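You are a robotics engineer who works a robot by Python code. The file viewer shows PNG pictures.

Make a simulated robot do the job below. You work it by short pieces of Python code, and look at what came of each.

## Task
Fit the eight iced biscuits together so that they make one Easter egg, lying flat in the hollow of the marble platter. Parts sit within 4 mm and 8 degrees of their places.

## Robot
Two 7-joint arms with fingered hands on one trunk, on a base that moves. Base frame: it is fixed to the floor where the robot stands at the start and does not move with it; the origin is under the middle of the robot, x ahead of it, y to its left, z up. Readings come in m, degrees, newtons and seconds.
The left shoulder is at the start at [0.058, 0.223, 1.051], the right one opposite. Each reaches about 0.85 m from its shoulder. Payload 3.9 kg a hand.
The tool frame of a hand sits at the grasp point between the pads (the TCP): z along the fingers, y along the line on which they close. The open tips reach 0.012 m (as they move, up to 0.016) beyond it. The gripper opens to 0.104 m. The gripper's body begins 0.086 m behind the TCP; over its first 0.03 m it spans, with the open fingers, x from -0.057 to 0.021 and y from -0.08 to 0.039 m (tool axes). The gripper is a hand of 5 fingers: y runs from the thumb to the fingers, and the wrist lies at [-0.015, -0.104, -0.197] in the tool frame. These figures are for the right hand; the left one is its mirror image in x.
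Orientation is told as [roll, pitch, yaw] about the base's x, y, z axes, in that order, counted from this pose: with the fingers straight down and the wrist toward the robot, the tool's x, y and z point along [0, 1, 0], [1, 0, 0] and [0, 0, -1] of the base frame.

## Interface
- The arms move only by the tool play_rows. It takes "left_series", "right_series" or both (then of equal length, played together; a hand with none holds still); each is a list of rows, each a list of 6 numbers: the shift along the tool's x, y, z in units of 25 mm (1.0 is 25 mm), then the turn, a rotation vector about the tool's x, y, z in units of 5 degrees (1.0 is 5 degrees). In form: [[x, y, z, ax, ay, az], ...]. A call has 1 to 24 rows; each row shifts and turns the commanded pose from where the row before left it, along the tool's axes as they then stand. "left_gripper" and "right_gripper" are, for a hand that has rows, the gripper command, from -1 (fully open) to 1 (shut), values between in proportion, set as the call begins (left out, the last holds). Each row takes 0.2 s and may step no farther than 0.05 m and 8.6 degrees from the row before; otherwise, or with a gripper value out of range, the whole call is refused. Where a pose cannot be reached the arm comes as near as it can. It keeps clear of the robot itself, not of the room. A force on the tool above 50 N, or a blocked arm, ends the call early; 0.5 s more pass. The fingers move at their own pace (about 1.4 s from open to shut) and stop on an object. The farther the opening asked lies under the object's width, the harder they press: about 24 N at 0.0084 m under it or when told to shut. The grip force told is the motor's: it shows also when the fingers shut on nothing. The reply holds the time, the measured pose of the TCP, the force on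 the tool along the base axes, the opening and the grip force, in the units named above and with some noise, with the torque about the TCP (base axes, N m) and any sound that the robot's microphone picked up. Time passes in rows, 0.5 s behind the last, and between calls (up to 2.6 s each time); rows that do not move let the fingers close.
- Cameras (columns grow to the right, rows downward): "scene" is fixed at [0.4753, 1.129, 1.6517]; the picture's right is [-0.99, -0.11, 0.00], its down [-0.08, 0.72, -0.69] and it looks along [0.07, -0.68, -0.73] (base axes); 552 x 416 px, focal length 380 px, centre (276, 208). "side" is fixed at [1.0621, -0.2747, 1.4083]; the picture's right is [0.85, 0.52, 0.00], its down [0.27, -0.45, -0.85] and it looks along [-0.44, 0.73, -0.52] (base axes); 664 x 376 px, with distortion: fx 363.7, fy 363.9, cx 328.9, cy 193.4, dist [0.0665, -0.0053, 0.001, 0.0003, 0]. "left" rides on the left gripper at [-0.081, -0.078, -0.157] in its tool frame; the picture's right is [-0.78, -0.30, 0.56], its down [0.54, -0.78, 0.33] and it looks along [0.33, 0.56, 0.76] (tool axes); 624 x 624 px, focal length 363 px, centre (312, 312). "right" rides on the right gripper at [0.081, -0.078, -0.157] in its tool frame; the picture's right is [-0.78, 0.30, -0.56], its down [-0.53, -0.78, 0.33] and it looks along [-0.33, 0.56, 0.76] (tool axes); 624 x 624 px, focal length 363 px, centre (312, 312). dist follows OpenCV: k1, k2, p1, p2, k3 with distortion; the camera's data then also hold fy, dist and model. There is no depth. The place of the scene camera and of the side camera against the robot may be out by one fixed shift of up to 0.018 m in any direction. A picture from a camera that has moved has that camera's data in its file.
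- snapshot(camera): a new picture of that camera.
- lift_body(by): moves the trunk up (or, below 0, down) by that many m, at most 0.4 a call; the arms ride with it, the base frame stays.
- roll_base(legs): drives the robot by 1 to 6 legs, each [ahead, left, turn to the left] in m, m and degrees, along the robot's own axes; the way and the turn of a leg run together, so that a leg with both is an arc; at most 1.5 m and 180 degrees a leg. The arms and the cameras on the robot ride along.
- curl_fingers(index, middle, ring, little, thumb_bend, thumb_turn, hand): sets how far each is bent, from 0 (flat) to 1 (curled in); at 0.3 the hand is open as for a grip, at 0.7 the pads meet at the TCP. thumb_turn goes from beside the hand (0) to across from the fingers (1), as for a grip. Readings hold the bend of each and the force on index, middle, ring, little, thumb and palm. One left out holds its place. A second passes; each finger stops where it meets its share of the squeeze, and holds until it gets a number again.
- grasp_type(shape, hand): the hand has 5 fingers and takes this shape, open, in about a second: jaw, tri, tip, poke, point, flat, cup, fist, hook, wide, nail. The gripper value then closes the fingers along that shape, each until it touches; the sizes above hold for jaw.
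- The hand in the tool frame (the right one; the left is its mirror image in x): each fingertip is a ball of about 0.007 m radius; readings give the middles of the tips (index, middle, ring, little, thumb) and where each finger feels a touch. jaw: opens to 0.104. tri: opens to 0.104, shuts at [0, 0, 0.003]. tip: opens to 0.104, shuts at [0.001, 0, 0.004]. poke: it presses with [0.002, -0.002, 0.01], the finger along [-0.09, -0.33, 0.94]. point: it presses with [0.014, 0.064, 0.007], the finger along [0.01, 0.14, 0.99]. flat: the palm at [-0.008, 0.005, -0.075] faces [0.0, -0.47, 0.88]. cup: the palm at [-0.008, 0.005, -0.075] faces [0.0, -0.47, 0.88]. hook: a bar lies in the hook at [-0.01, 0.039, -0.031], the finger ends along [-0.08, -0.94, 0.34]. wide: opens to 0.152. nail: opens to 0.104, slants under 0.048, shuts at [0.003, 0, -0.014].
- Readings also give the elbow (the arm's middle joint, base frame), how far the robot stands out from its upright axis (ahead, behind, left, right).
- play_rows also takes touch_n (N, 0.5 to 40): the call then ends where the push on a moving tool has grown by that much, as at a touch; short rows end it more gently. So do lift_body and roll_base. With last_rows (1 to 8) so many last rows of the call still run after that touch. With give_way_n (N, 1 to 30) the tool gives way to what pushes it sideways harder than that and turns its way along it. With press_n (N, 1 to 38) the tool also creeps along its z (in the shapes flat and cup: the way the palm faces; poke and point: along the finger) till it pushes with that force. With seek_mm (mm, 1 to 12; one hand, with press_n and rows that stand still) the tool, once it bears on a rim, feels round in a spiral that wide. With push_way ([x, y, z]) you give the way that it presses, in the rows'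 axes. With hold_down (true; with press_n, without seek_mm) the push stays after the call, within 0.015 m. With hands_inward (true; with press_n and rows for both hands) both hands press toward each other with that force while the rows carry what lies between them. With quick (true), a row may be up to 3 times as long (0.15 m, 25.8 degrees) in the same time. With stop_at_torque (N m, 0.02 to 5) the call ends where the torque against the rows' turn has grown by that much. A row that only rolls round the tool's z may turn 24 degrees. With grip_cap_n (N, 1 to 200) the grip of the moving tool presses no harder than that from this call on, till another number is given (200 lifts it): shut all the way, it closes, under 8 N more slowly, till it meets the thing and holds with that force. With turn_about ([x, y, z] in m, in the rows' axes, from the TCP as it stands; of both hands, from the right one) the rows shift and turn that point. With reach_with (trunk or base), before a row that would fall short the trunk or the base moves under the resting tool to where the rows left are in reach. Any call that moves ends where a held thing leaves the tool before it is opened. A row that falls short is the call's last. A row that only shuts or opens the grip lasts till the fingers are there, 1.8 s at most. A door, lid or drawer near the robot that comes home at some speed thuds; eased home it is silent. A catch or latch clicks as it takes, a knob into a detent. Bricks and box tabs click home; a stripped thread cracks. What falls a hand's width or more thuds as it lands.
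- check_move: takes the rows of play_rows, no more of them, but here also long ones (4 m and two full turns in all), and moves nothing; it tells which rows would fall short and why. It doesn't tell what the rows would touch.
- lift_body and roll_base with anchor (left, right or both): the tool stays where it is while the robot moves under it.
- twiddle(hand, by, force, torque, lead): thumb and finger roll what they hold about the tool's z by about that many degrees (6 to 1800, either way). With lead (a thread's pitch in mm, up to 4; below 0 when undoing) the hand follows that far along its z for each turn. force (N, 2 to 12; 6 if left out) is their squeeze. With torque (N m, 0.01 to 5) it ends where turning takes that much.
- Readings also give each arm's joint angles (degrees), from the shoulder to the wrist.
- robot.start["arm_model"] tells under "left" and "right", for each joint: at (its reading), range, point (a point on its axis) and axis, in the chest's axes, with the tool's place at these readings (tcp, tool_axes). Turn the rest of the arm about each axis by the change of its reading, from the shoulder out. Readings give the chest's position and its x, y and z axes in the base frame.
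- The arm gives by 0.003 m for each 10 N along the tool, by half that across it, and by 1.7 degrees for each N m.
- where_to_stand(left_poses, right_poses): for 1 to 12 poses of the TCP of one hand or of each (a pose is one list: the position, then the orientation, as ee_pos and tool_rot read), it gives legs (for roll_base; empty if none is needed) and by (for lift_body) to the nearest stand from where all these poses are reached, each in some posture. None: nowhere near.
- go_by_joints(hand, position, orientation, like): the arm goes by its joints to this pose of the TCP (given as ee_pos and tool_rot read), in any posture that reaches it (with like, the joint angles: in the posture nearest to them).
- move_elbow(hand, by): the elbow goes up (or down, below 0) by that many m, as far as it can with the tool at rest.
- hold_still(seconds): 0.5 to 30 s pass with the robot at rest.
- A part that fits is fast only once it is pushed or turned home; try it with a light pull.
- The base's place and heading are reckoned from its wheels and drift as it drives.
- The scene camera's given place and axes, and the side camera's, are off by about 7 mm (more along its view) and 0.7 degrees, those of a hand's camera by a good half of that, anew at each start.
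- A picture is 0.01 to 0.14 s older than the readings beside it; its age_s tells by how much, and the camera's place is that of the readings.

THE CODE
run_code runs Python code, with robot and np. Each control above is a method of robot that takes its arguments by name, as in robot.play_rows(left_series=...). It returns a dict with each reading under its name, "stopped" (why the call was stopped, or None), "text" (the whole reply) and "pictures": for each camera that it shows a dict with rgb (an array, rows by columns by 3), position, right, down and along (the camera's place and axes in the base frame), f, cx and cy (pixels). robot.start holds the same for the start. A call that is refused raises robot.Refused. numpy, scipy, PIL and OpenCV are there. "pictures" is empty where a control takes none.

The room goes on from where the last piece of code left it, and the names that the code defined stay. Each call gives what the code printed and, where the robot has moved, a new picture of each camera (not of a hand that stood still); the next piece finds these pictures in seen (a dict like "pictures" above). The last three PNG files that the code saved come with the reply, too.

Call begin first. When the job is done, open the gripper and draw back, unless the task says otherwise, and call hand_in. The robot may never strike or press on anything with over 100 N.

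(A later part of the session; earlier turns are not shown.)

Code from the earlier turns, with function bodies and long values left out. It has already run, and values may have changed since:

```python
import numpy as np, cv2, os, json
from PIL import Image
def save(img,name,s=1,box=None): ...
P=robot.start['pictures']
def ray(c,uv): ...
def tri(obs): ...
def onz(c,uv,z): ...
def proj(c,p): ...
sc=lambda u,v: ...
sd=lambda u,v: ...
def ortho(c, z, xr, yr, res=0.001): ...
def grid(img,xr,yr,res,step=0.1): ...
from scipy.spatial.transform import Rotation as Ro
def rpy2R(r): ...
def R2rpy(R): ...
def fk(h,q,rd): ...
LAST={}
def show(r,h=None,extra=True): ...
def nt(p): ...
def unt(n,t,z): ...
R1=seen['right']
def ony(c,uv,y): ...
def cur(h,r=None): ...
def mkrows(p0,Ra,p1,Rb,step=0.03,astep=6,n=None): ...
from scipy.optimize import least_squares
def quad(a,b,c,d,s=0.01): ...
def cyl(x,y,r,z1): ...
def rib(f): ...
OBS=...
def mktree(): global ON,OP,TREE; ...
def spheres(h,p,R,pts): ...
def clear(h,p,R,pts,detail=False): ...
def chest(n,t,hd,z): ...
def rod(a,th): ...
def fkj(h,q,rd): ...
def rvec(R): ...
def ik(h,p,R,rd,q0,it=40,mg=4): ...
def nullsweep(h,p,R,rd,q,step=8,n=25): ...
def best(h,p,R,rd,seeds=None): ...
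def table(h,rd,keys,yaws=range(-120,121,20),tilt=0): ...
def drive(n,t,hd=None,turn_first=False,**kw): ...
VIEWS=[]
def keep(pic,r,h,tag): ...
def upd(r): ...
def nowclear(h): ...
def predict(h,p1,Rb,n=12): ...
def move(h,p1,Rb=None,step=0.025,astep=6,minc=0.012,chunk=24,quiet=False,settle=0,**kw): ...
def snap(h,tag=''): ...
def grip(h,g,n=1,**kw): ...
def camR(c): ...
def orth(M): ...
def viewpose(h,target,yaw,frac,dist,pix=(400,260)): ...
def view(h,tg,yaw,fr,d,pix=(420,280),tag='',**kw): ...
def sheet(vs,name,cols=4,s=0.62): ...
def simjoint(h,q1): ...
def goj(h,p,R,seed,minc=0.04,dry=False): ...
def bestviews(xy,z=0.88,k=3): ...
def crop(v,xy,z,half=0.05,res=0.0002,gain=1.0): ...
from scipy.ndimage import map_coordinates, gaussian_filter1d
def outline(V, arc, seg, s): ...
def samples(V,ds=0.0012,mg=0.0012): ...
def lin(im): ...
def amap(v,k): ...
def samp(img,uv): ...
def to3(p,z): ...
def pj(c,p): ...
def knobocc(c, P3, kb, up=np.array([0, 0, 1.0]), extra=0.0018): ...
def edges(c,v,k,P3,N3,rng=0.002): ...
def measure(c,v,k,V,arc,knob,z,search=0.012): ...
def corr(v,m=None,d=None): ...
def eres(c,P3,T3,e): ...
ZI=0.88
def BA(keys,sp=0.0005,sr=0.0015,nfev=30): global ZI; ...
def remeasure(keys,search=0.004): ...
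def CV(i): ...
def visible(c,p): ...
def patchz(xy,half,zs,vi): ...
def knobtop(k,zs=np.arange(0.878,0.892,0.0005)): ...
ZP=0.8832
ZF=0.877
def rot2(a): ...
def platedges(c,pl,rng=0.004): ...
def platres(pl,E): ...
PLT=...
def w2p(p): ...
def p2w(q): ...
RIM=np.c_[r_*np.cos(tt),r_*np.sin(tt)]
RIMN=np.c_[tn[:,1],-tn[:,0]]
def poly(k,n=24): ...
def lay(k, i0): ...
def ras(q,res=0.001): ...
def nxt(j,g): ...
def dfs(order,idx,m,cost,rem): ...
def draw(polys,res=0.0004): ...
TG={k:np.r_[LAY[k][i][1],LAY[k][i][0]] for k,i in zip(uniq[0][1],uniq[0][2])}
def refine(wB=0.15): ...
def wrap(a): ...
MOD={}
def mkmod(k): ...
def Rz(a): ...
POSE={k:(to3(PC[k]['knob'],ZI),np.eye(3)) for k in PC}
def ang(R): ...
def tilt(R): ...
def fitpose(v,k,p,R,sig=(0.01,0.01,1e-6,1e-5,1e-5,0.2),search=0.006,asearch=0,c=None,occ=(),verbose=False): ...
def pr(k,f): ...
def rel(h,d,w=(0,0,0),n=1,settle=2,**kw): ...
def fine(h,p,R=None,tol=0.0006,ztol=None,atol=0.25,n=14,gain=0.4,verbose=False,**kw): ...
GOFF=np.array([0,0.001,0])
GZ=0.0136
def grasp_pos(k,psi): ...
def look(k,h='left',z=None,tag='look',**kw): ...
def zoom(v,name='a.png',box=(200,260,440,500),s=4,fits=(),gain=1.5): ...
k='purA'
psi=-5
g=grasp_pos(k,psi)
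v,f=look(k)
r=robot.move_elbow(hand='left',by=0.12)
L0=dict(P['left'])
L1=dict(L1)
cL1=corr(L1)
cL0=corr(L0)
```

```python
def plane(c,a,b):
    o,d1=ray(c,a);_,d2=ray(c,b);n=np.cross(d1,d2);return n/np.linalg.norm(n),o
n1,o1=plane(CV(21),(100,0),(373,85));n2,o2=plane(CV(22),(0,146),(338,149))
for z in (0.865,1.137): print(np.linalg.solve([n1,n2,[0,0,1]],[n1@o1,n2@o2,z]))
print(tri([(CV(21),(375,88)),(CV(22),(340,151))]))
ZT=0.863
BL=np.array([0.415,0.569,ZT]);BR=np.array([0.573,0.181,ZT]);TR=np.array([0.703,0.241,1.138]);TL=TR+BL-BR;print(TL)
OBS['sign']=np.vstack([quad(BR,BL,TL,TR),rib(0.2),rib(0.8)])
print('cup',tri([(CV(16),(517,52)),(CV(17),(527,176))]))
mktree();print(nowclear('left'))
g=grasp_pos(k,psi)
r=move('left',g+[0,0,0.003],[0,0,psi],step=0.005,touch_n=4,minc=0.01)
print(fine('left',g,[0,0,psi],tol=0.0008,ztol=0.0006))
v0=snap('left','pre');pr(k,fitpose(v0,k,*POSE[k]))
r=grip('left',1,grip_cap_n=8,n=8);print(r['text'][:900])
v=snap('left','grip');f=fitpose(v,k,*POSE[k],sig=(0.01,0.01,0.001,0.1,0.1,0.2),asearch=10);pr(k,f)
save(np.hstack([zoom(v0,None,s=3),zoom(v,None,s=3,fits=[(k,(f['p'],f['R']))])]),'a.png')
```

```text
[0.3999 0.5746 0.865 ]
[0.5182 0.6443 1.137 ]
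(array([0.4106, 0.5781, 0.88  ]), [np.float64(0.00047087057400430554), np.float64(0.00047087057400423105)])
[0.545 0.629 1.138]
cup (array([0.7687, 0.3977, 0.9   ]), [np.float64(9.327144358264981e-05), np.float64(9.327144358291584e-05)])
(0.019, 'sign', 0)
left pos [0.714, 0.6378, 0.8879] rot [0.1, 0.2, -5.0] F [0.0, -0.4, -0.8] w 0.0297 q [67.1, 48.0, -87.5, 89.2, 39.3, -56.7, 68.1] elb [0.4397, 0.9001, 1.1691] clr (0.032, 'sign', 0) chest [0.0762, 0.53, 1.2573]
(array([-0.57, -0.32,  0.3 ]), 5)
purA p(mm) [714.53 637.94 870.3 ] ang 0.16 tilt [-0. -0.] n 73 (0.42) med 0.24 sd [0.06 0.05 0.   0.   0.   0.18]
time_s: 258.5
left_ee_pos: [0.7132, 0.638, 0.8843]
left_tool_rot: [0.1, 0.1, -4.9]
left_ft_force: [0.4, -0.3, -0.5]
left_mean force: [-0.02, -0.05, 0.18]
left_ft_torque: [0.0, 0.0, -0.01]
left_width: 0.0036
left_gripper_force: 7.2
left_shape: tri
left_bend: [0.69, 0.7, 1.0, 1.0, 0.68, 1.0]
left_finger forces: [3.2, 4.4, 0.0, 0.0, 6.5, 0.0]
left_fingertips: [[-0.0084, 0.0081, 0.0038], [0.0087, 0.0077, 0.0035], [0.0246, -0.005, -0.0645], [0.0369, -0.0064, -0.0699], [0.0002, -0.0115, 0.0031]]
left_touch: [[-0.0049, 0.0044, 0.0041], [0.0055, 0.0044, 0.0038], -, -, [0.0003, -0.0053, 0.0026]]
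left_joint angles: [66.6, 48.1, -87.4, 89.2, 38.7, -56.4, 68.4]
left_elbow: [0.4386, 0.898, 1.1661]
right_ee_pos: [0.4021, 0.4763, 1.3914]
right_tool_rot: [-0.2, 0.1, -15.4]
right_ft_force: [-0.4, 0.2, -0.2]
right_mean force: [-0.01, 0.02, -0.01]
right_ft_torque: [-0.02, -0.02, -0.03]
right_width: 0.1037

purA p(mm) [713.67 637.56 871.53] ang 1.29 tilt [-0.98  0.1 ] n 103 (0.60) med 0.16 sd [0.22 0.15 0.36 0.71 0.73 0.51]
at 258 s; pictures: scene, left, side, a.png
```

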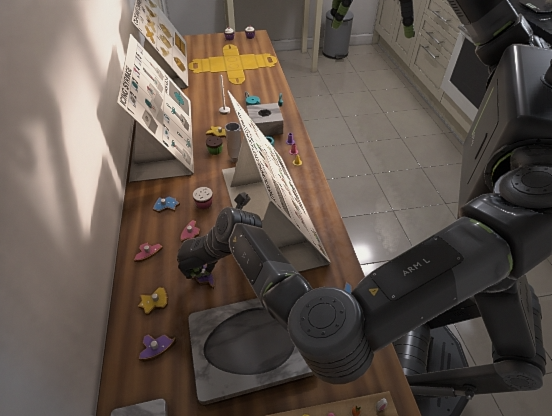

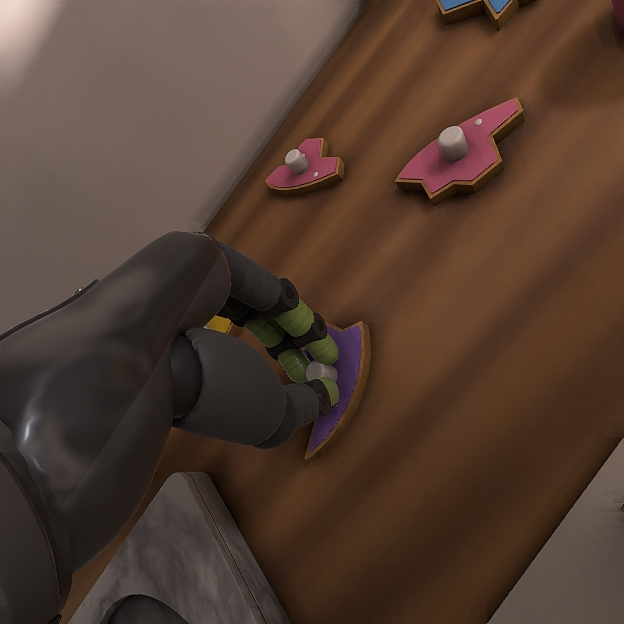

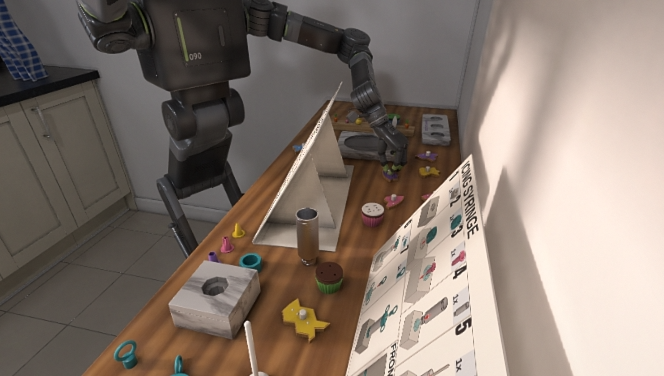

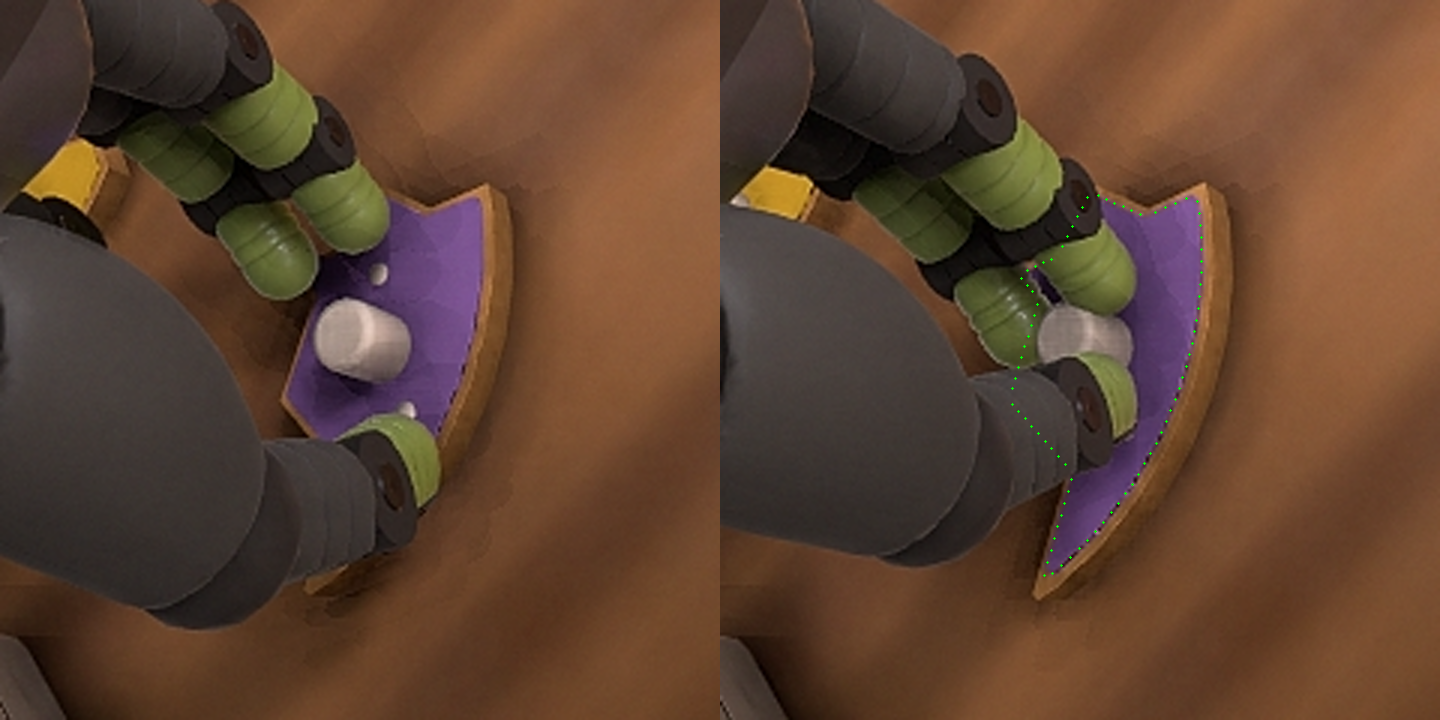

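```python
OBS['sign_b']=quad((0.405,0.575,ZT),(0.42,0.55,ZT),(0.545,0.60,1.138),(0.522,0.642,1.138));mktree()
HELD={}
def toolpose(v):
    # tool pose that goes with a picture (from its own camera pose)
    Rm,tm=MOUNT2[v['h']];R=orth(camR(v))@Rm.T;return np.array(v['position'])-R@tm,R
MOUNT2={'left':(orth(np.mean([v['R'].T@camR(v) for v in VIEWS],0)),np.mean([v['R'].T@(v['position']-v['tcp']) for v in VIEWS],0))}
print(MOUNT2)
def heldpose(v,h='left'):
    tp,tR=toolpose(v);return tp+tR@HELD['p'],tR@HELD['R']
def inhand(k,h='left',sig=(0.002,0.002,0.0004,0.02,0.02,0.1),v=None,search=0.002,asearch=5,store=True):
    if v is None: robot.hold_still(seconds=0.5);v=snap(h,'held')
    p,R=heldpose(v);f=fitpose(v,k,p,R,sig=sig,search=search,asearch=asearch);pr(k,f)
    if f is None: return v,f
    tp,tR=toolpose(v);np_,nR=tR.T@(f['p']-tp),tR.T@f['R']
    print('  in tool mm',np.round(np_*1000,2),'change mm',np.round((np_-HELD['p'])*1000,2),'deg',np.round(np.degrees(rvec(nR@HELD['R'].T)),2))
    if store: HELD['p'],HELD['R']=np_,nR
    return v,f
f=fitpose(v,k,*POSE[k],asearch=10);pr(k,f);tp,tR=toolpose(v);HELD.update(p=tR.T@(f['p']-tp),R=tR.T@f['R']);print(HELD)
r=move('left',cur('left')[0]+[0,0,0.035],step=0.008,minc=0.005,settle=2)
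print(r['left_finger forces'],r['left_fingertips'])
v,f=inhand(k);zoom(v,fits=[(k,(f['p'],f['R']))])
```

```text
{'left': (array([[-0.7761,  0.5348,  0.334 ],
       [-0.2961, -0.7768,  0.5559],
       [ 0.5567,  0.3326,  0.7612]]), array([-0.0815, -0.0784, -0.1571]))}
purA p(mm) [714.3  637.79 870.3 ] ang 1.78 tilt [-0. -0.] n 104 (0.60) med 0.23 sd [0.04 0.05 0.   0.   0.   0.09]
{'p': array([0.0002, 0.0012, 0.0145]), 'R': array([[ 0.1169,  0.9931,  0.0004],
       [ 0.9931, -0.1169, -0.0021],
       [-0.002 ,  0.0006, -1.    ]])}
left pos [0.7148, 0.6375, 0.9181] rot [0.1, 0.0, -4.9] F [-1.2, 1.1, 0.4] w 0.0034 q [69.3, 49.6, -85.7, 92.4, 41.7, -60.2, 66.4] elb [0.4373, 0.9039, 1.1776] clr (0.018, 'sign', 0) chest [0.0761, 0.5301, 1.2573]
[3.1, 4.3, 0.1, 0.1, 6.3, 0.1] [[-0.0084, 0.0081, 0.0038], [0.0087, 0.0077, 0.0035], [0.0256, -0.0041, -0.0665], [0.0369, -0.0064, -0.0699], [0.0002, -0.0115, 0.0031]]
purA p(mm) [714.43 636.69 905.21] ang 1.19 tilt [-1.21 -0.94] n 105 (0.61) med 0.22 sd [0.18 0.12 0.3  0.56 0.61 0.39]
  in tool mm [-0.17  0.94 13.82] change mm [-0.38 -0.28 -0.66] deg [-0.99  1.07  0.61]
at 261 s; pictures: scene, left, side, a.png
```

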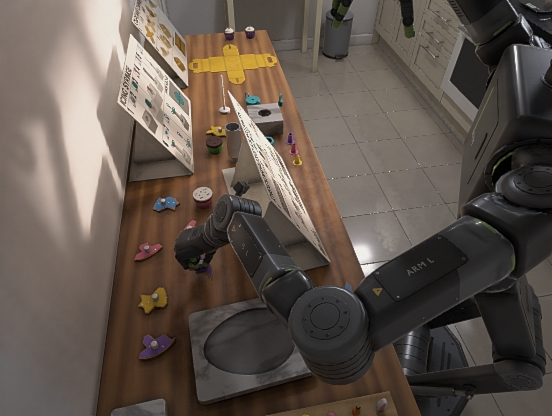

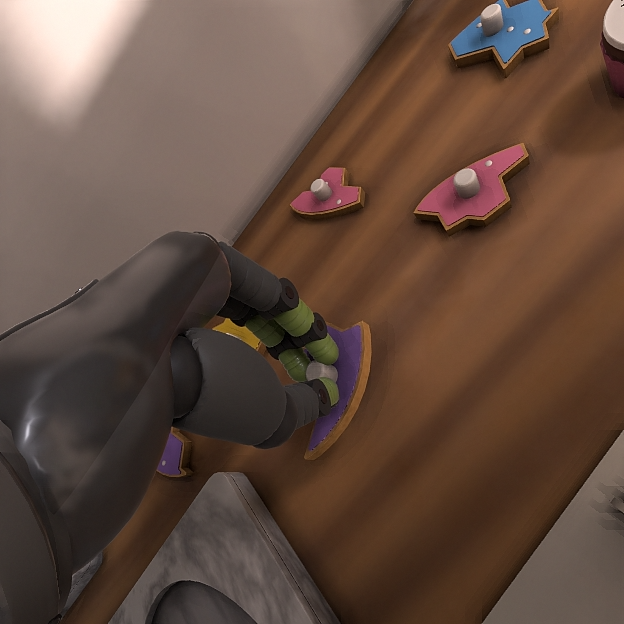

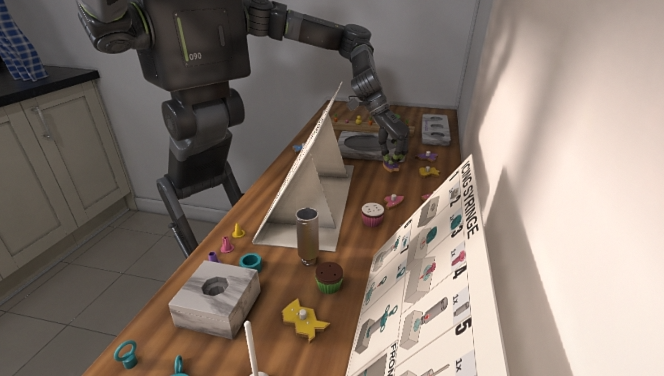

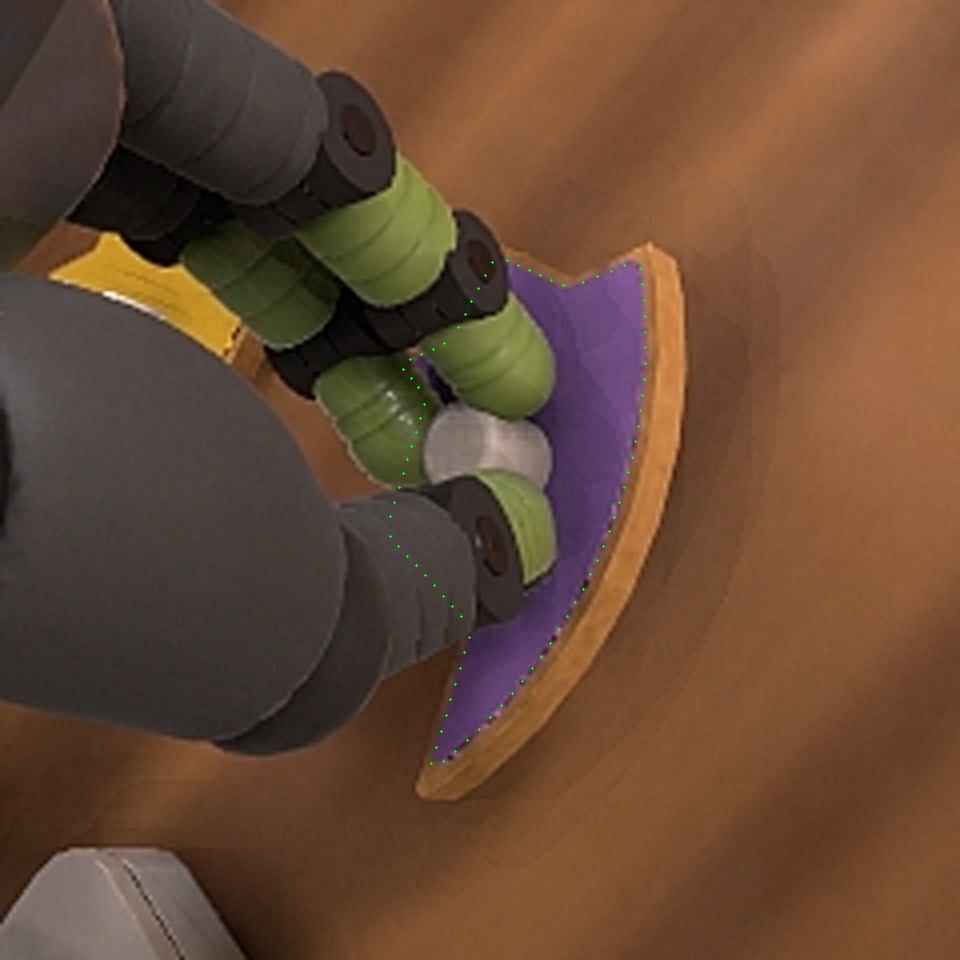

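```python
def fitpose(v,k,p,R,sig=(0.01,0.01,1e-6,1e-5,1e-5,0.2),search=0.006,asearch=0,c=None,occ=(),so_=0.00015):
    c=c or corr(v);Pm,Nm=MOD[k];a,b,m=amap(v,k);p=np.array(p,float);p0=p.copy();Rs=R.copy();sig=np.r_[sig,so_];off=0
    if ((Pm@R.T+p-c['position'])@c['along']).min()<0.03: return None
    if search:
        g=np.arange(-search,search+1e-6,0.0007);G=to3(np.stack(np.meshgrid(g,g),-1).reshape(-1,1,2),0);bs=(-9,)
        for da in np.radians(np.arange(-asearch,asearch+0.1,2.5)):
            R2=Rz(da)@Rs;Pw=Pm[::3]@R2.T+p0;Nw=Nm[::3]@R2.T
            scs=(samp(m,pj(c,Pw-Nw*0.0012+G))-samp(m,pj(c,Pw+Nw*0.0015+G))).mean(1)-np.linalg.norm(G[:,0],axis=1)*2-abs(da)*0.05
            if scs.max()>bs[0]: bs=(scs.max(),p0+G[scs.argmax(),0],R2)
        p,R=bs[1],bs[2]
    for it,rng in enumerate((0.0015,0.001,0.0007)):
        Pw=Pm@R.T+p;Nw=Nm@R.T;e=edges(c,v,k,Pw,Nw,rng);ok=np.isfinite(e[:,0])&~knobocc(c,Pw,p,R[:,2])
        for kb in occ: ok&=~knobocc(c,Pw,kb)
        if ok.sum()<20: return None
        Tm=np.c_[Nm[:,1],-Nm[:,0],Nm[:,2]][ok]
        def f(x):
            R2=Ro.from_rotvec(x[3:6]).as_matrix()@Rs
            r=eres(c,(Pm[ok]+Nm[ok]*x[6])@R2.T+p0+x[:3],Tm@R2.T,e[ok])/0.3
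            return np.r_[0.5*np.sign(r)*np.sqrt(np.log1p(r*r)),x/sig]
        x=np.r_[p-p0,Ro.from_matrix(R@Rs.T).as_rotvec(),off]
        so=least_squares(f,x,x_scale=np.minimum(sig,[0.001]*3+[0.02]*3+[0.001]));x=so.x;off=x[6]
        p=p0+x[:3];R=Ro.from_rotvec(x[3:6]).as_matrix()@Rs
    r=eres(c,(Pm[ok]+Nm[ok]*off)@R.T+p,Tm@R.T,e[ok]);sd_=np.sqrt(np.diag(np.linalg.inv(so.jac.T@so.jac)))
    return {'p':p,'R':R,'n':int(ok.sum()),'frac':ok.mean(),'med':float(np.median(abs(r))),'sd':sd_[:6],'e':e[ok],'ok':ok,'off':off}
FLAT=(0.003,0.003,1e-6,1e-5,1e-5,0.1)
vg=[v for v in VIEWS if v['tag']=='grip'][-1];f=fitpose(vg,k,*POSE[k],asearch=10);pr(k,f);print(f['off']);tp,tR=toolpose(vg);HELD.update(p=tR.T@(f['p']-tp),R=tR.T@f['R'])
def rimedges(c,pl,rng=0.002):
    R=rot2(pl[2]);idx=np.arange(0,1440,6);p=RIM[idx]@R.T+pl[:2];n=RIMN[idx]@R.T
    hid=((c['position'][:2]-p)*n).sum(1)>0.005;use=hid|(idx>=700)
    o=np.arange(-rng-0.002,rng+0.002,0.0001);P3=to3(p[:,None]+n[:,None]*o[None,:,None],ZP)
    use&=visible(c,P3[:,0])&visible(c,P3[:,-1]);L=lin(c['rgb'].astype(float));uv=pj(c,P3)
    A=samp(L.mean(2),uv);sat=samp((L.max(2)-L.min(2))/(L.max(2)+1e-4),uv);G=gaussian_filter1d(A,4,axis=1,order=1);out=[]
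    for i in np.where(use)[0]:
        j=G[i,20:-20].argmax()+20;hi=A[i,j+8:j+14].mean();lo=A[i,j-12:j-6].mean()
        if lo>0.6*hi or sat[i,j+8:j+14].mean()>0.35: continue
        y=A[i]-(hi+lo)/2;cr=np.where((y[j-8:j+8]<0)&(y[j-7:j+9]>=0))[0]
        if len(cr): jj=j-8+cr[0];f=y[jj]/(y[jj]-y[jj+1]);out.append([idx[i],*(P3[i,jj,:2]*(1-f)+P3[i,jj+1,:2]*f)])
    return np.array(out).reshape(-1,3)
def fitplat(v,pl=None,rng=0.002,verbose=True,c=None):
    c=c or corr(v);pl=(PLT if pl is None else pl).copy();p0=pl.copy()
    for rg in (rng,0.001):
        E=platedges(c,pl,rg);F=rimedges(c,pl,rg);ii=F[:,0].astype(int)
        def f(x):
            q=np.r_[x,p0[3:]];r=np.r_[platres(q,E),(((F[:,1:]-x[:2])@rot2(x[2])-RIM[ii])*RIMN[ii]).sum(1)]/0.0003
            return np.r_[0.5*np.sign(r)*np.sqrt(np.log1p(r*r)),(x-p0[:3])/[rng,rng,rng*3]]
        so=least_squares(f,pl[:3],x_scale=[0.001,0.001,0.01]);pl[:3]=so.x
    sd_=np.sqrt(np.diag(np.linalg.inv(so.jac.T@so.jac)))
    if verbose: print('platter shift mm',np.round((pl[:2]-PLT[:2])*1000,2),'deg',round(np.degrees(pl[2]-PLT[2]),2),'n',len(E),len(F),'med',round(np.median(abs(so.fun[:-3]))*0.6,2),'sd',np.round(sd_[:2]*1000,2),round(np.degrees(sd_[2]),2))
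    return pl
for i in (1,4,5,12,14,20,23): fitplat(VIEWS[i],c=CV(i))
fitplat(VIEWS[1])
ZH=ZF+(ZI-ZT)
def target(k,off=(0,0,0),dz=0,pl=None):
    pl=PLT if pl is None else pl
    q=TG[k][:2]+np.array(off[:2])/1000;return np.r_[rot2(pl[2])@q+pl[:2],ZH+dz],Rz(TG[k][2]+pl[2]+np.radians(off[2]))
def toolfor(p,R):
    tR=R@HELD['R'].T;return p-tR@HELD['p'],tR
def perr(k,p,R,pl):
    q=(p[:2]-pl[:2])@rot2(pl[2]);return np.r_[(q-TG[k][:2])*1000,wrap(ang(R)-np.degrees(TG[k][2]+pl[2]))]
tp,tR=toolfor(*target(k,(2.5,-1.5,0),0.04));print(tp,R2rpy(tR))
move('left',[0.66,0.72,0.945],[0,0,-30],minc=0.005,chunk=6)
move('left',tp,tR,chunk=6)
tp,tR=toolfor(*target(k,(2.5,-1.5,0),0.012));move('left',tp,tR,step=0.008,settle=2)
v,f=inhand(k,sig=FLAT);pl=fitplat(v);print(perr(k,f['p'],f['R'],pl))
```

```text
purA p(mm) [714.32 637.91 870.3 ] ang 1.81 tilt [ 0. -0.] n 105 (0.61) med 0.14 sd [0.08 0.09 0.   0.   0.   0.15]
0.00012213162732859083
platter shift mm [-0.07  0.32] deg -0.03 n 182 139 med 0.1 sd [0.06 0.05] 0.06
platter shift mm [ 0.11 -0.1 ] deg 0.04 n 175 134 med 0.08 sd [0.07 0.05] 0.06
platter shift mm [0.19 0.24] deg -0.03 n 91 190 med 0.15 sd [0.08 0.06] 0.08
platter shift mm [-0.02  0.6 ] deg -0.07 n 97 47 med 0.11 sd [0.08 0.11] 0.1
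platter shift mm [ 0.06 -0.13] deg 0.09 n 56 70 med 0.08 sd [0.07 0.1 ] 0.1
platter shift mm [ 0.18 -0.06] deg -0.0 n 99 133 med 0.12 sd [0.09 0.07] 0.07
platter shift mm [-0.13  0.34] deg -0.11 n 99 107 med 0.15 sd [0.1  0.07] 0.09
platter shift mm [0.86 1.06] deg 0.06 n 181 139 med 0.13 sd [0.06 0.06] 0.06
[0.5082 0.7964 0.9388] [  0.0208   0.1204 -61.5444]
left pos [0.6584, 0.7203, 0.9464] rot [0.2, -0.3, -29.8] F [-0.1, 0.3, 0.0] w 0.004 q [71.8, 70.9, -88.6, 103.9, 62.0, -42.0, 29.4] elb [0.3696, 0.993, 1.2192] clr (0.03, 'sign_b', 8) chest [0.0766, 0.5295, 1.2573]
left pos [0.5095, 0.7992, 0.938] rot [0.0, -0.1, -61.7] F [-0.6, 0.8, 0.5] w 0.0026 q [65.1, 96.0, -91.1, 117.1, 105.2, -33.6, -40.4] elb [0.247, 1.0489, 1.2627] clr (0.079, 'rack', 7) chest [0.0762, 0.5296, 1.2573]
left pos [0.5087, 0.795, 0.9117] rot [-0.3, 0.5, -61.8] F [0.7, -0.4, 1.0] w 0.0026 q [62.5, 93.2, -93.1, 115.3, 103.1, -29.9, -39.9] elb [0.2617, 1.0489, 1.2597] clr (0.075, 'rack', 7) chest [0.0762, 0.5296, 1.2573]
purA p(mm) [509.43 794.17 896.77] ang -55.73 tilt [ 0.44 -0.16] n 103 (0.60) med 0.23 sd [0.08 0.11 0.   0.   0.   0.16]
  in tool mm [-0.04  1.03 14.49] change mm [-0.37 -0.2   0.  ] deg [0.   0.01 0.7 ]
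platter shift mm [0.91 0.56] deg 0.32 n 22 89 med 0.14 sd [0.11 0.14] 0.19
[ 1.4486 -2.6677 -1.252 ]
at 267 s; pictures: scene, left, side
```

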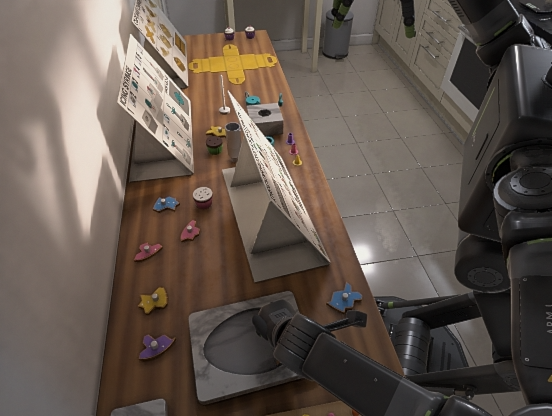

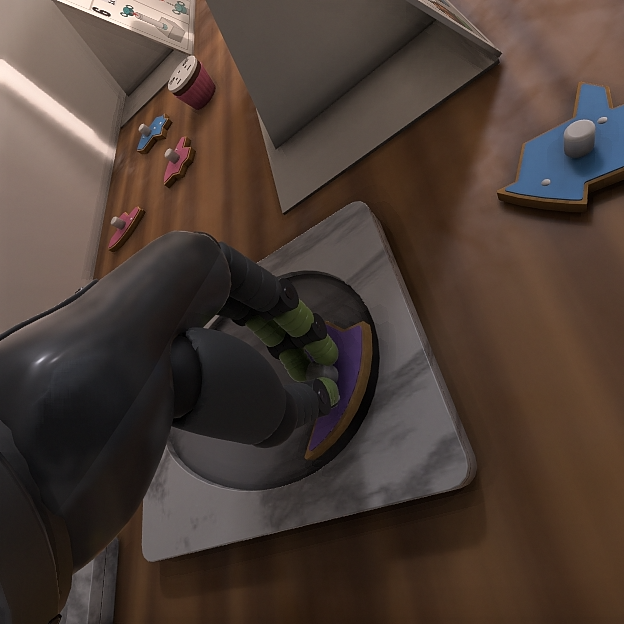

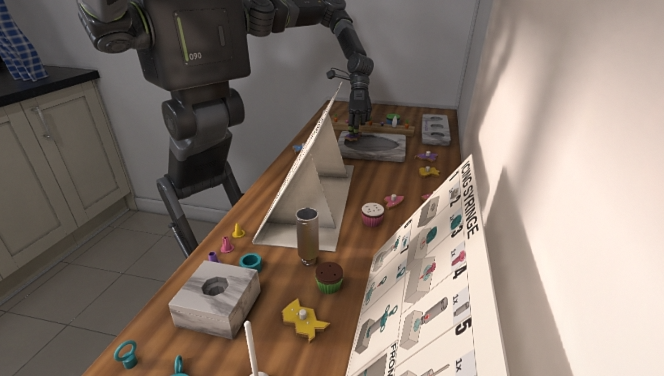

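```python
def state(k,h='left',v=None,others=()):
    global pl
    v,f=inhand(k,h,sig=FLAT,v=v);pl=fitplat(v,pl)
    e=perr(k,f['p'],f['R'],pl);print('  ERR mm/deg',np.round(e,2),'height',round((f['p'][2]-ZH)*1000,2),'F',LAST[h+'_ft_force'],LAST[h+'_finger forces'])
    return v,f,e
def goto(k,off,dz,h='left',**kw):
    tp,tR=toolfor(*target(k,off,dz,pl));return fine(h,tp,tR,**kw)
def down(h='left',d=0.005,touch=2.0,step=0.0005):
    n=int(round(d/step));r=robot.play_rows(**{h+'_series':[[0,0,step/0.025,0,0,0]]*n},touch_n=touch);upd(r);print('down:',r['stopped'] and r['stopped'][:40],r[h+'_ee_pos'],r[h+'_ft_force']);return r
print(goto(k,(2,-1.5,0),0.009,tol=0.0012,ztol=0.001))
down(d=0.007,touch=2.5,step=0.001)
v,f,e=state(k)
print(goto(k,(0,0,0),0.0015,tol=0.0005,ztol=0.001,verbose=True))
v,f,e=state(k);zoom(v,fits=[(k,(f['p'],f['R']))],gain=2)
```

```text
(array([ 1.04, -0.15, -0.39]), 9)
down: None [0.5093, 0.7977, 0.9012] [-0.2, 0.0, 0.0]
purA p(mm) [509.13 795.97 887.19] ang -54.24 tilt [-0.12 -0.29] n 104 (0.60) med 0.19 sd [0.08 0.1  0.   0.   0.   0.16]
  in tool mm [-0.02  1.04 14.49] change mm [0.02 0.01 0.  ] deg [ 0.   -0.   -0.18]
platter shift mm [-0.85  0.69] deg 0.54 n 22 91 med 0.12 sd [0.11 0.14] 0.19
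  ERR mm/deg [ 3.52 -1.39  0.01] height 2.89 F [-0.2, 0.0, 0.0] [5.1, 6.4, 0.1, 0.0, 7.5, 0.0]
[1.8 0.8 0.9] [0.5, 0.6, 0.0]
[ 0.2 -1.6  0.1] [2.5, 0.0, -0.6]
[ 0.1 -1.1  0.2] [1.9, 0.1, 0.1]
[-0.8  0.   0.7] [-0.2, -1.4, 0.5]
[-0.7 -0.1  0.7] [0.3, -0.4, -1.0]
[-0.5 -0.2  0.7] [0.0, 0.5, 0.0]
[-0.6  0.   0.3] [0.7, 0.3, 1.9]
[-0.6 -0.1  0.2] [0.7, 0.3, 2.8]
[ 0.2  0.4 -1.5] [-0.7, -0.2, 3.1]
[ 0.2  0.5 -1.3] [-0.4, 0.6, 0.8]
[ 1.5  0.6 -0.5] [0.4, -1.3, -0.3]
[ 1.5  0.6 -0.5] [1.2, 0.1, -0.1]
[ 1.3  0.5 -0.4] [2.3, -0.2, 0.5]
[ 1.3  0.6 -0.3] [3.7, 0.2, 0.5]
(array([ 1.34,  0.63, -0.29]), 13)
purA p(mm) [506.55 795.35 885.01] ang -54.03 tilt [-0.04  0.1 ] n 103 (0.60) med 0.14 sd [0.07 0.1  0.   0.   0.   0.14]
  in tool mm [ 0.79  0.71 14.49] change mm [ 0.81 -0.33  0.  ] deg [ 0.   -0.   -0.14]
platter shift mm [-0.24  0.08] deg 0.31 n 21 78 med 0.19 sd [0.13 0.17] 0.2
  ERR mm/deg [ 0.43 -0.51  0.46] height 0.72 F [3.7, 0.2, 0.5] [5.9, 9.6, 0.0, 0.0, 6.7, 0.0]
at 287 s; pictures: scene, left, side, a.png
```

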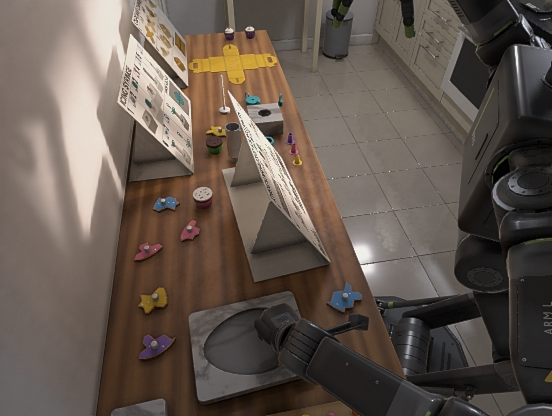

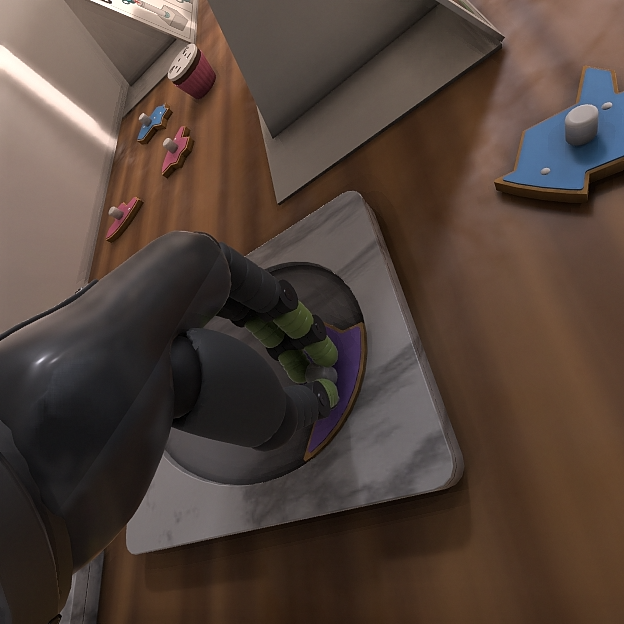

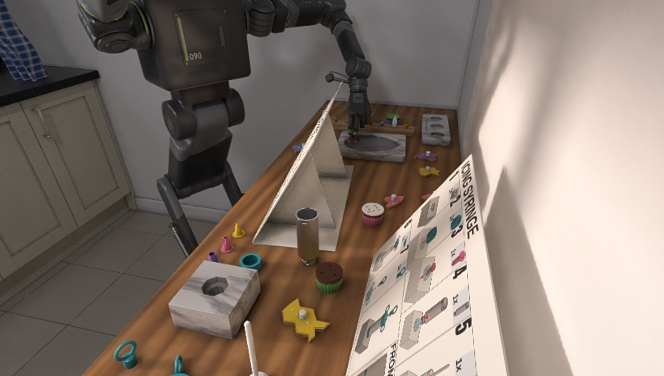

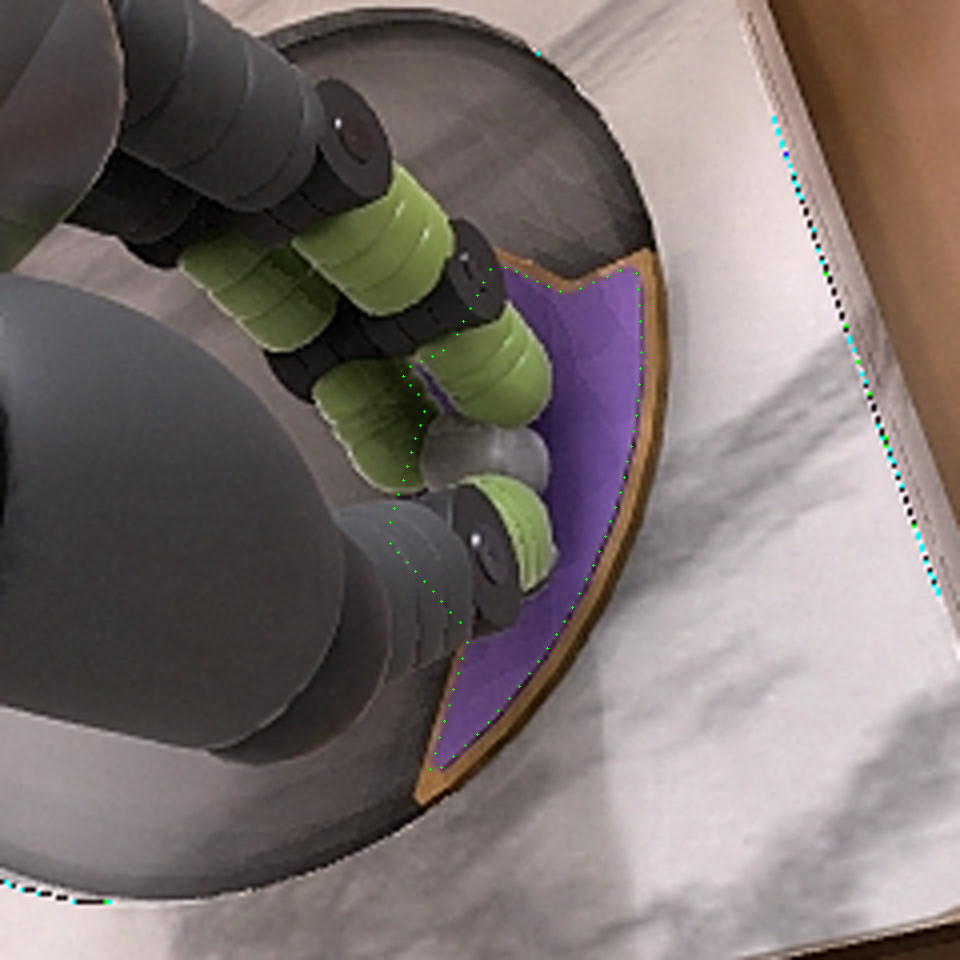

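```python
rel('left',[0.0007,0,0],settle=2);print(LAST['left_ft_force'])
down(d=0.004,touch=2.0)
r=robot.hold_still(seconds=1);upd(r);print(r['left_ft_force'],r['left_ee_pos'])
v,f,e=state(k)
POSE[k]=(f['p'],f['R'])
def release(h='left',g=0.55,up=0.03):
    r=grip(h,g,n=6);print('open',r[h+'_width'],r[h+'_finger forces'],r[h+'_ft_force'])
    r=move(h,cur(h)[0]+[0,0,up],step=0.006,minc=0.0,settle=2)
release()
v=view('left',np.r_[POSE[k][0][:2]+[0.02,0],ZH],-50,1.0,0.23,(440,240),'chk')
pl=fitplat(v);f=fitpose(v,k,np.r_[POSE[k][0][:2],ZH],Rz(np.radians(ang(POSE[k][1]))),sig=(0.003,0.003,0.002,0.03,0.03,0.1));pr(k,f);print(perr(k,f['p'],f['R'],pl))
save(crop(corr(v),POSE[k][0][:2],ZH,0.05,0.0001,2.0),'a.png')
```

```text
[3.1, -0.4, -1.8]
down: stopped in row 4 (left hand): the force  [0.5059, 0.7972, 0.8997] [2.1, 1.9, 0.7]
[2.6, 0.1, 0.5] [0.5059, 0.7972, 0.8997]
purA p(mm) [506.53 795.76 885.84] ang -54.24 tilt [0.11 0.14] n 103 (0.60) med 0.12 sd [0.07 0.1  0.   0.   0.   0.14]
  in tool mm [ 0.9   0.91 14.49] change mm [ 0.12  0.2  -0.  ] deg [0.   0.   0.09]
platter shift mm [0.22 0.63] deg 0.8 n 21 79 med 0.16 sd [0.12 0.15] 0.18
  ERR mm/deg [ 0.16  0.09 -0.24] height 1.55 F [2.6, 0.1, 0.5] [4.4, 6.9, 0.1, 0.0, 7.1, 0.0]
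open 0.0234 [0.1, 0.0, 0.0, 0.0, 0.0, 0.0] [0.6, -0.5, -1.7]
left pos [0.5037, 0.7954, 0.9304] rot [-0.2, 0.1, -60.5] F [-0.7, -0.1, -0.3] w 0.0234 q [62.3, 95.8, -90.3, 118.2, 101.9, -31.2, -36.6] elb [0.246, 1.0519, 1.2649] clr (0.077, 'rack', 7) chest [0.0755, 0.5312, 1.2579]
left pos [0.5821, 0.8699, 0.9432] rot [3.1, 34.2, -48.9] F [-0.6, 0.2, -0.1] w 0.0234 q [69.6, 75.7, -81.5, 95.6, 81.9, -75.8, -14.8] elb [0.3468, 1.0085, 1.2231] clr (0.077, 'rack', 7) chest [0.0759, 0.5304, 1.2585]
platter shift mm [ 0.26 -0.1 ] deg 0.08 n 159 111 med 0.12 sd [0.07 0.06] 0.07
purA p(mm) [505.72 795.11 885.06] ang -53.92 tilt [0.28 0.26] n 170 (0.99) med 0.07 sd [0.12 0.07 0.9  0.98 1.25 0.14]
[-0.9443 -0.3538  0.795 ]
at 296 s; pictures: scene, left, side, a.png
```

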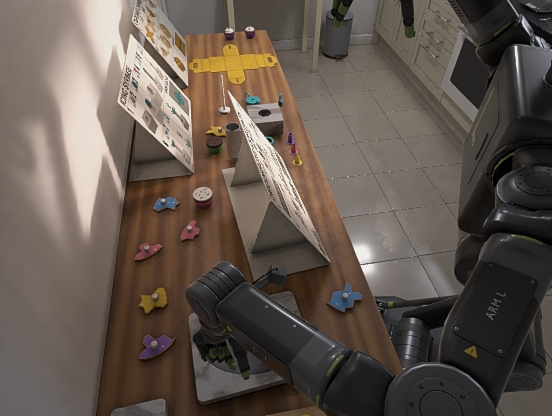

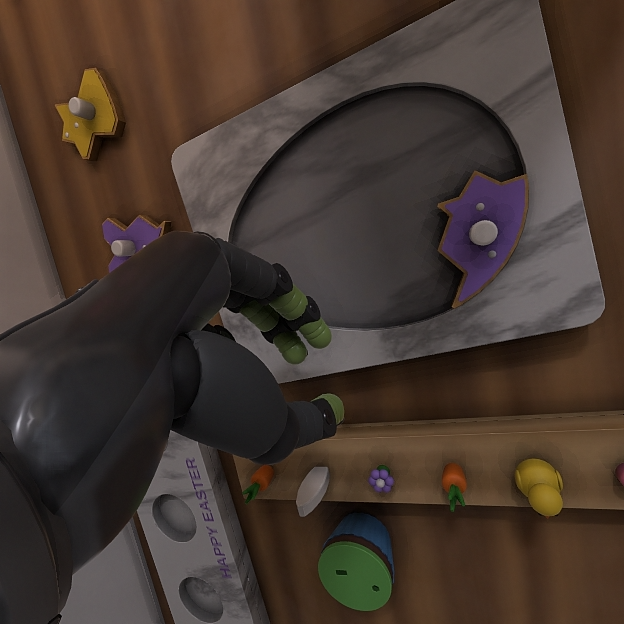

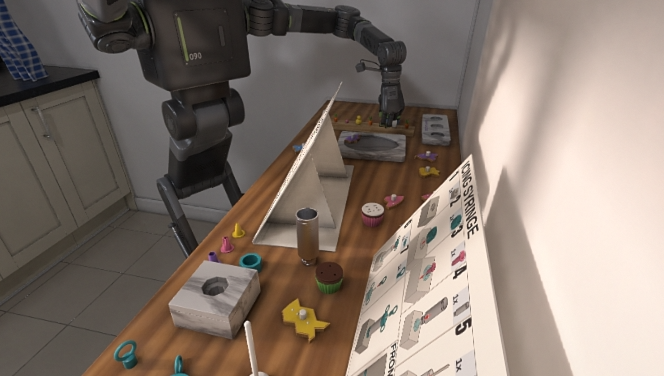

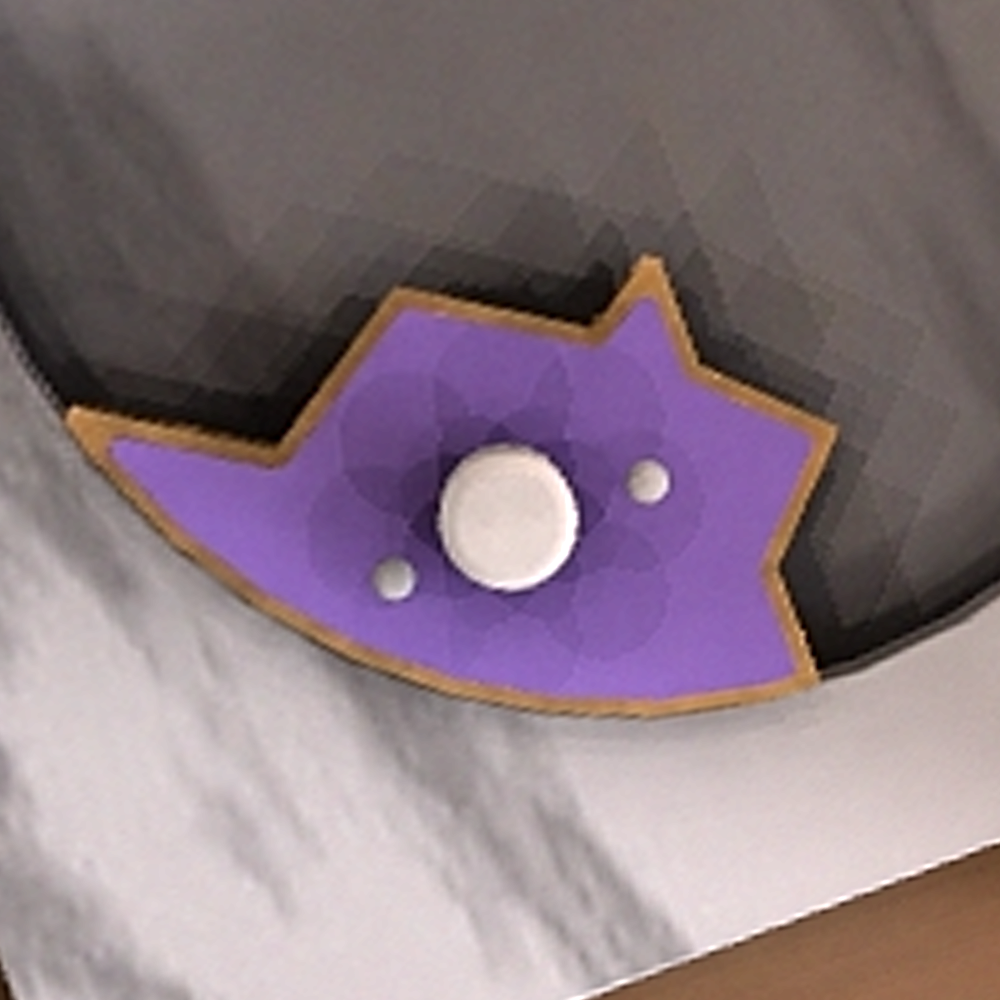

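```python
POSE[k]=(np.r_[f['p'][:2],ZH],Rz(np.radians(ang(f['R']))))
vs=[VIEWS[-1]]
for p,rp in [([0.56,0.83,0.96],[0,0,-65]),([0.50,0.86,0.96],[0,0,-20]),([0.64,0.80,0.97],[0,25,-60]),([0.62,0.83,0.96],[0,10,-95])]:
    move('left',p,rp,settle=3,chunk=8,quiet=True);robot.hold_still(seconds=0.5);vs.append(snap('left','chk'))
for v in vs:
    pl=fitplat(v);print('cam',v['position'])
    for z in (0.884,0.886):
        f=fitpose(v,k,np.r_[POSE[k][0][:2],z],POSE[k][1]);print('   ',z,None if f is None else (np.round(perr(k,f['p'],f['R'],pl),2),round(f['frac'],2)))
sheet(vs[1:],'a.png',2,1)
```

```text
platter shift mm [ 0.26 -0.1 ] deg 0.08 n 159 111 med 0.12 sd [0.07 0.06] 0.07
cam [0.5265 0.7961 1.1123]
    0.884 (array([-1.08, -0.36,  0.82]), np.float64(0.99))
    0.886 (array([-0.84, -0.36,  0.72]), np.float64(0.98))
platter shift mm [ 0.27 -1.32] deg 0.02 n 95 147 med 0.27 sd [0.08 0.1 ] 0.12
cam [0.451  0.8663 1.1185]
    0.884 (array([-0.3 , -1.15,  1.02]), np.float64(0.92))
    0.886 (array([-0.47, -0.37,  0.89]), np.float64(0.92))
platter shift mm [-0.04  0.75] deg -0.04 n 112 170 med 0.2 sd [0.09 0.07] 0.07
cam [0.3991 0.8111 1.1186]
    0.884 (array([ 0.13, -0.72,  0.97]), np.float64(0.78))
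    0.886 (array([-0.64, -0.25,  0.9 ]), np.float64(0.79))
platter shift mm [1.94 0.42] deg 0.08 n 130 99 med 0.17 sd [0.11 0.07] 0.08
cam [0.5696 0.7653 1.1427]
    0.884 (array([-1.21, -0.17,  0.88]), np.float64(0.99))
    0.886 (array([-0.79, -0.51,  0.77]), np.float64(0.98))
platter shift mm [-0.28  0.44] deg 0.11 n 103 141 med 0.15 sd [0.08 0.07] 0.09
cam [0.5441 0.8867 1.128 ]
    0.884 (array([-1.5 , -0.74,  0.76]), np.float64(0.94))
    0.886 (array([-0.86, -0.13,  0.64]), np.float64(0.94))
at 310 s; pictures: scene, left, side, a.png
```

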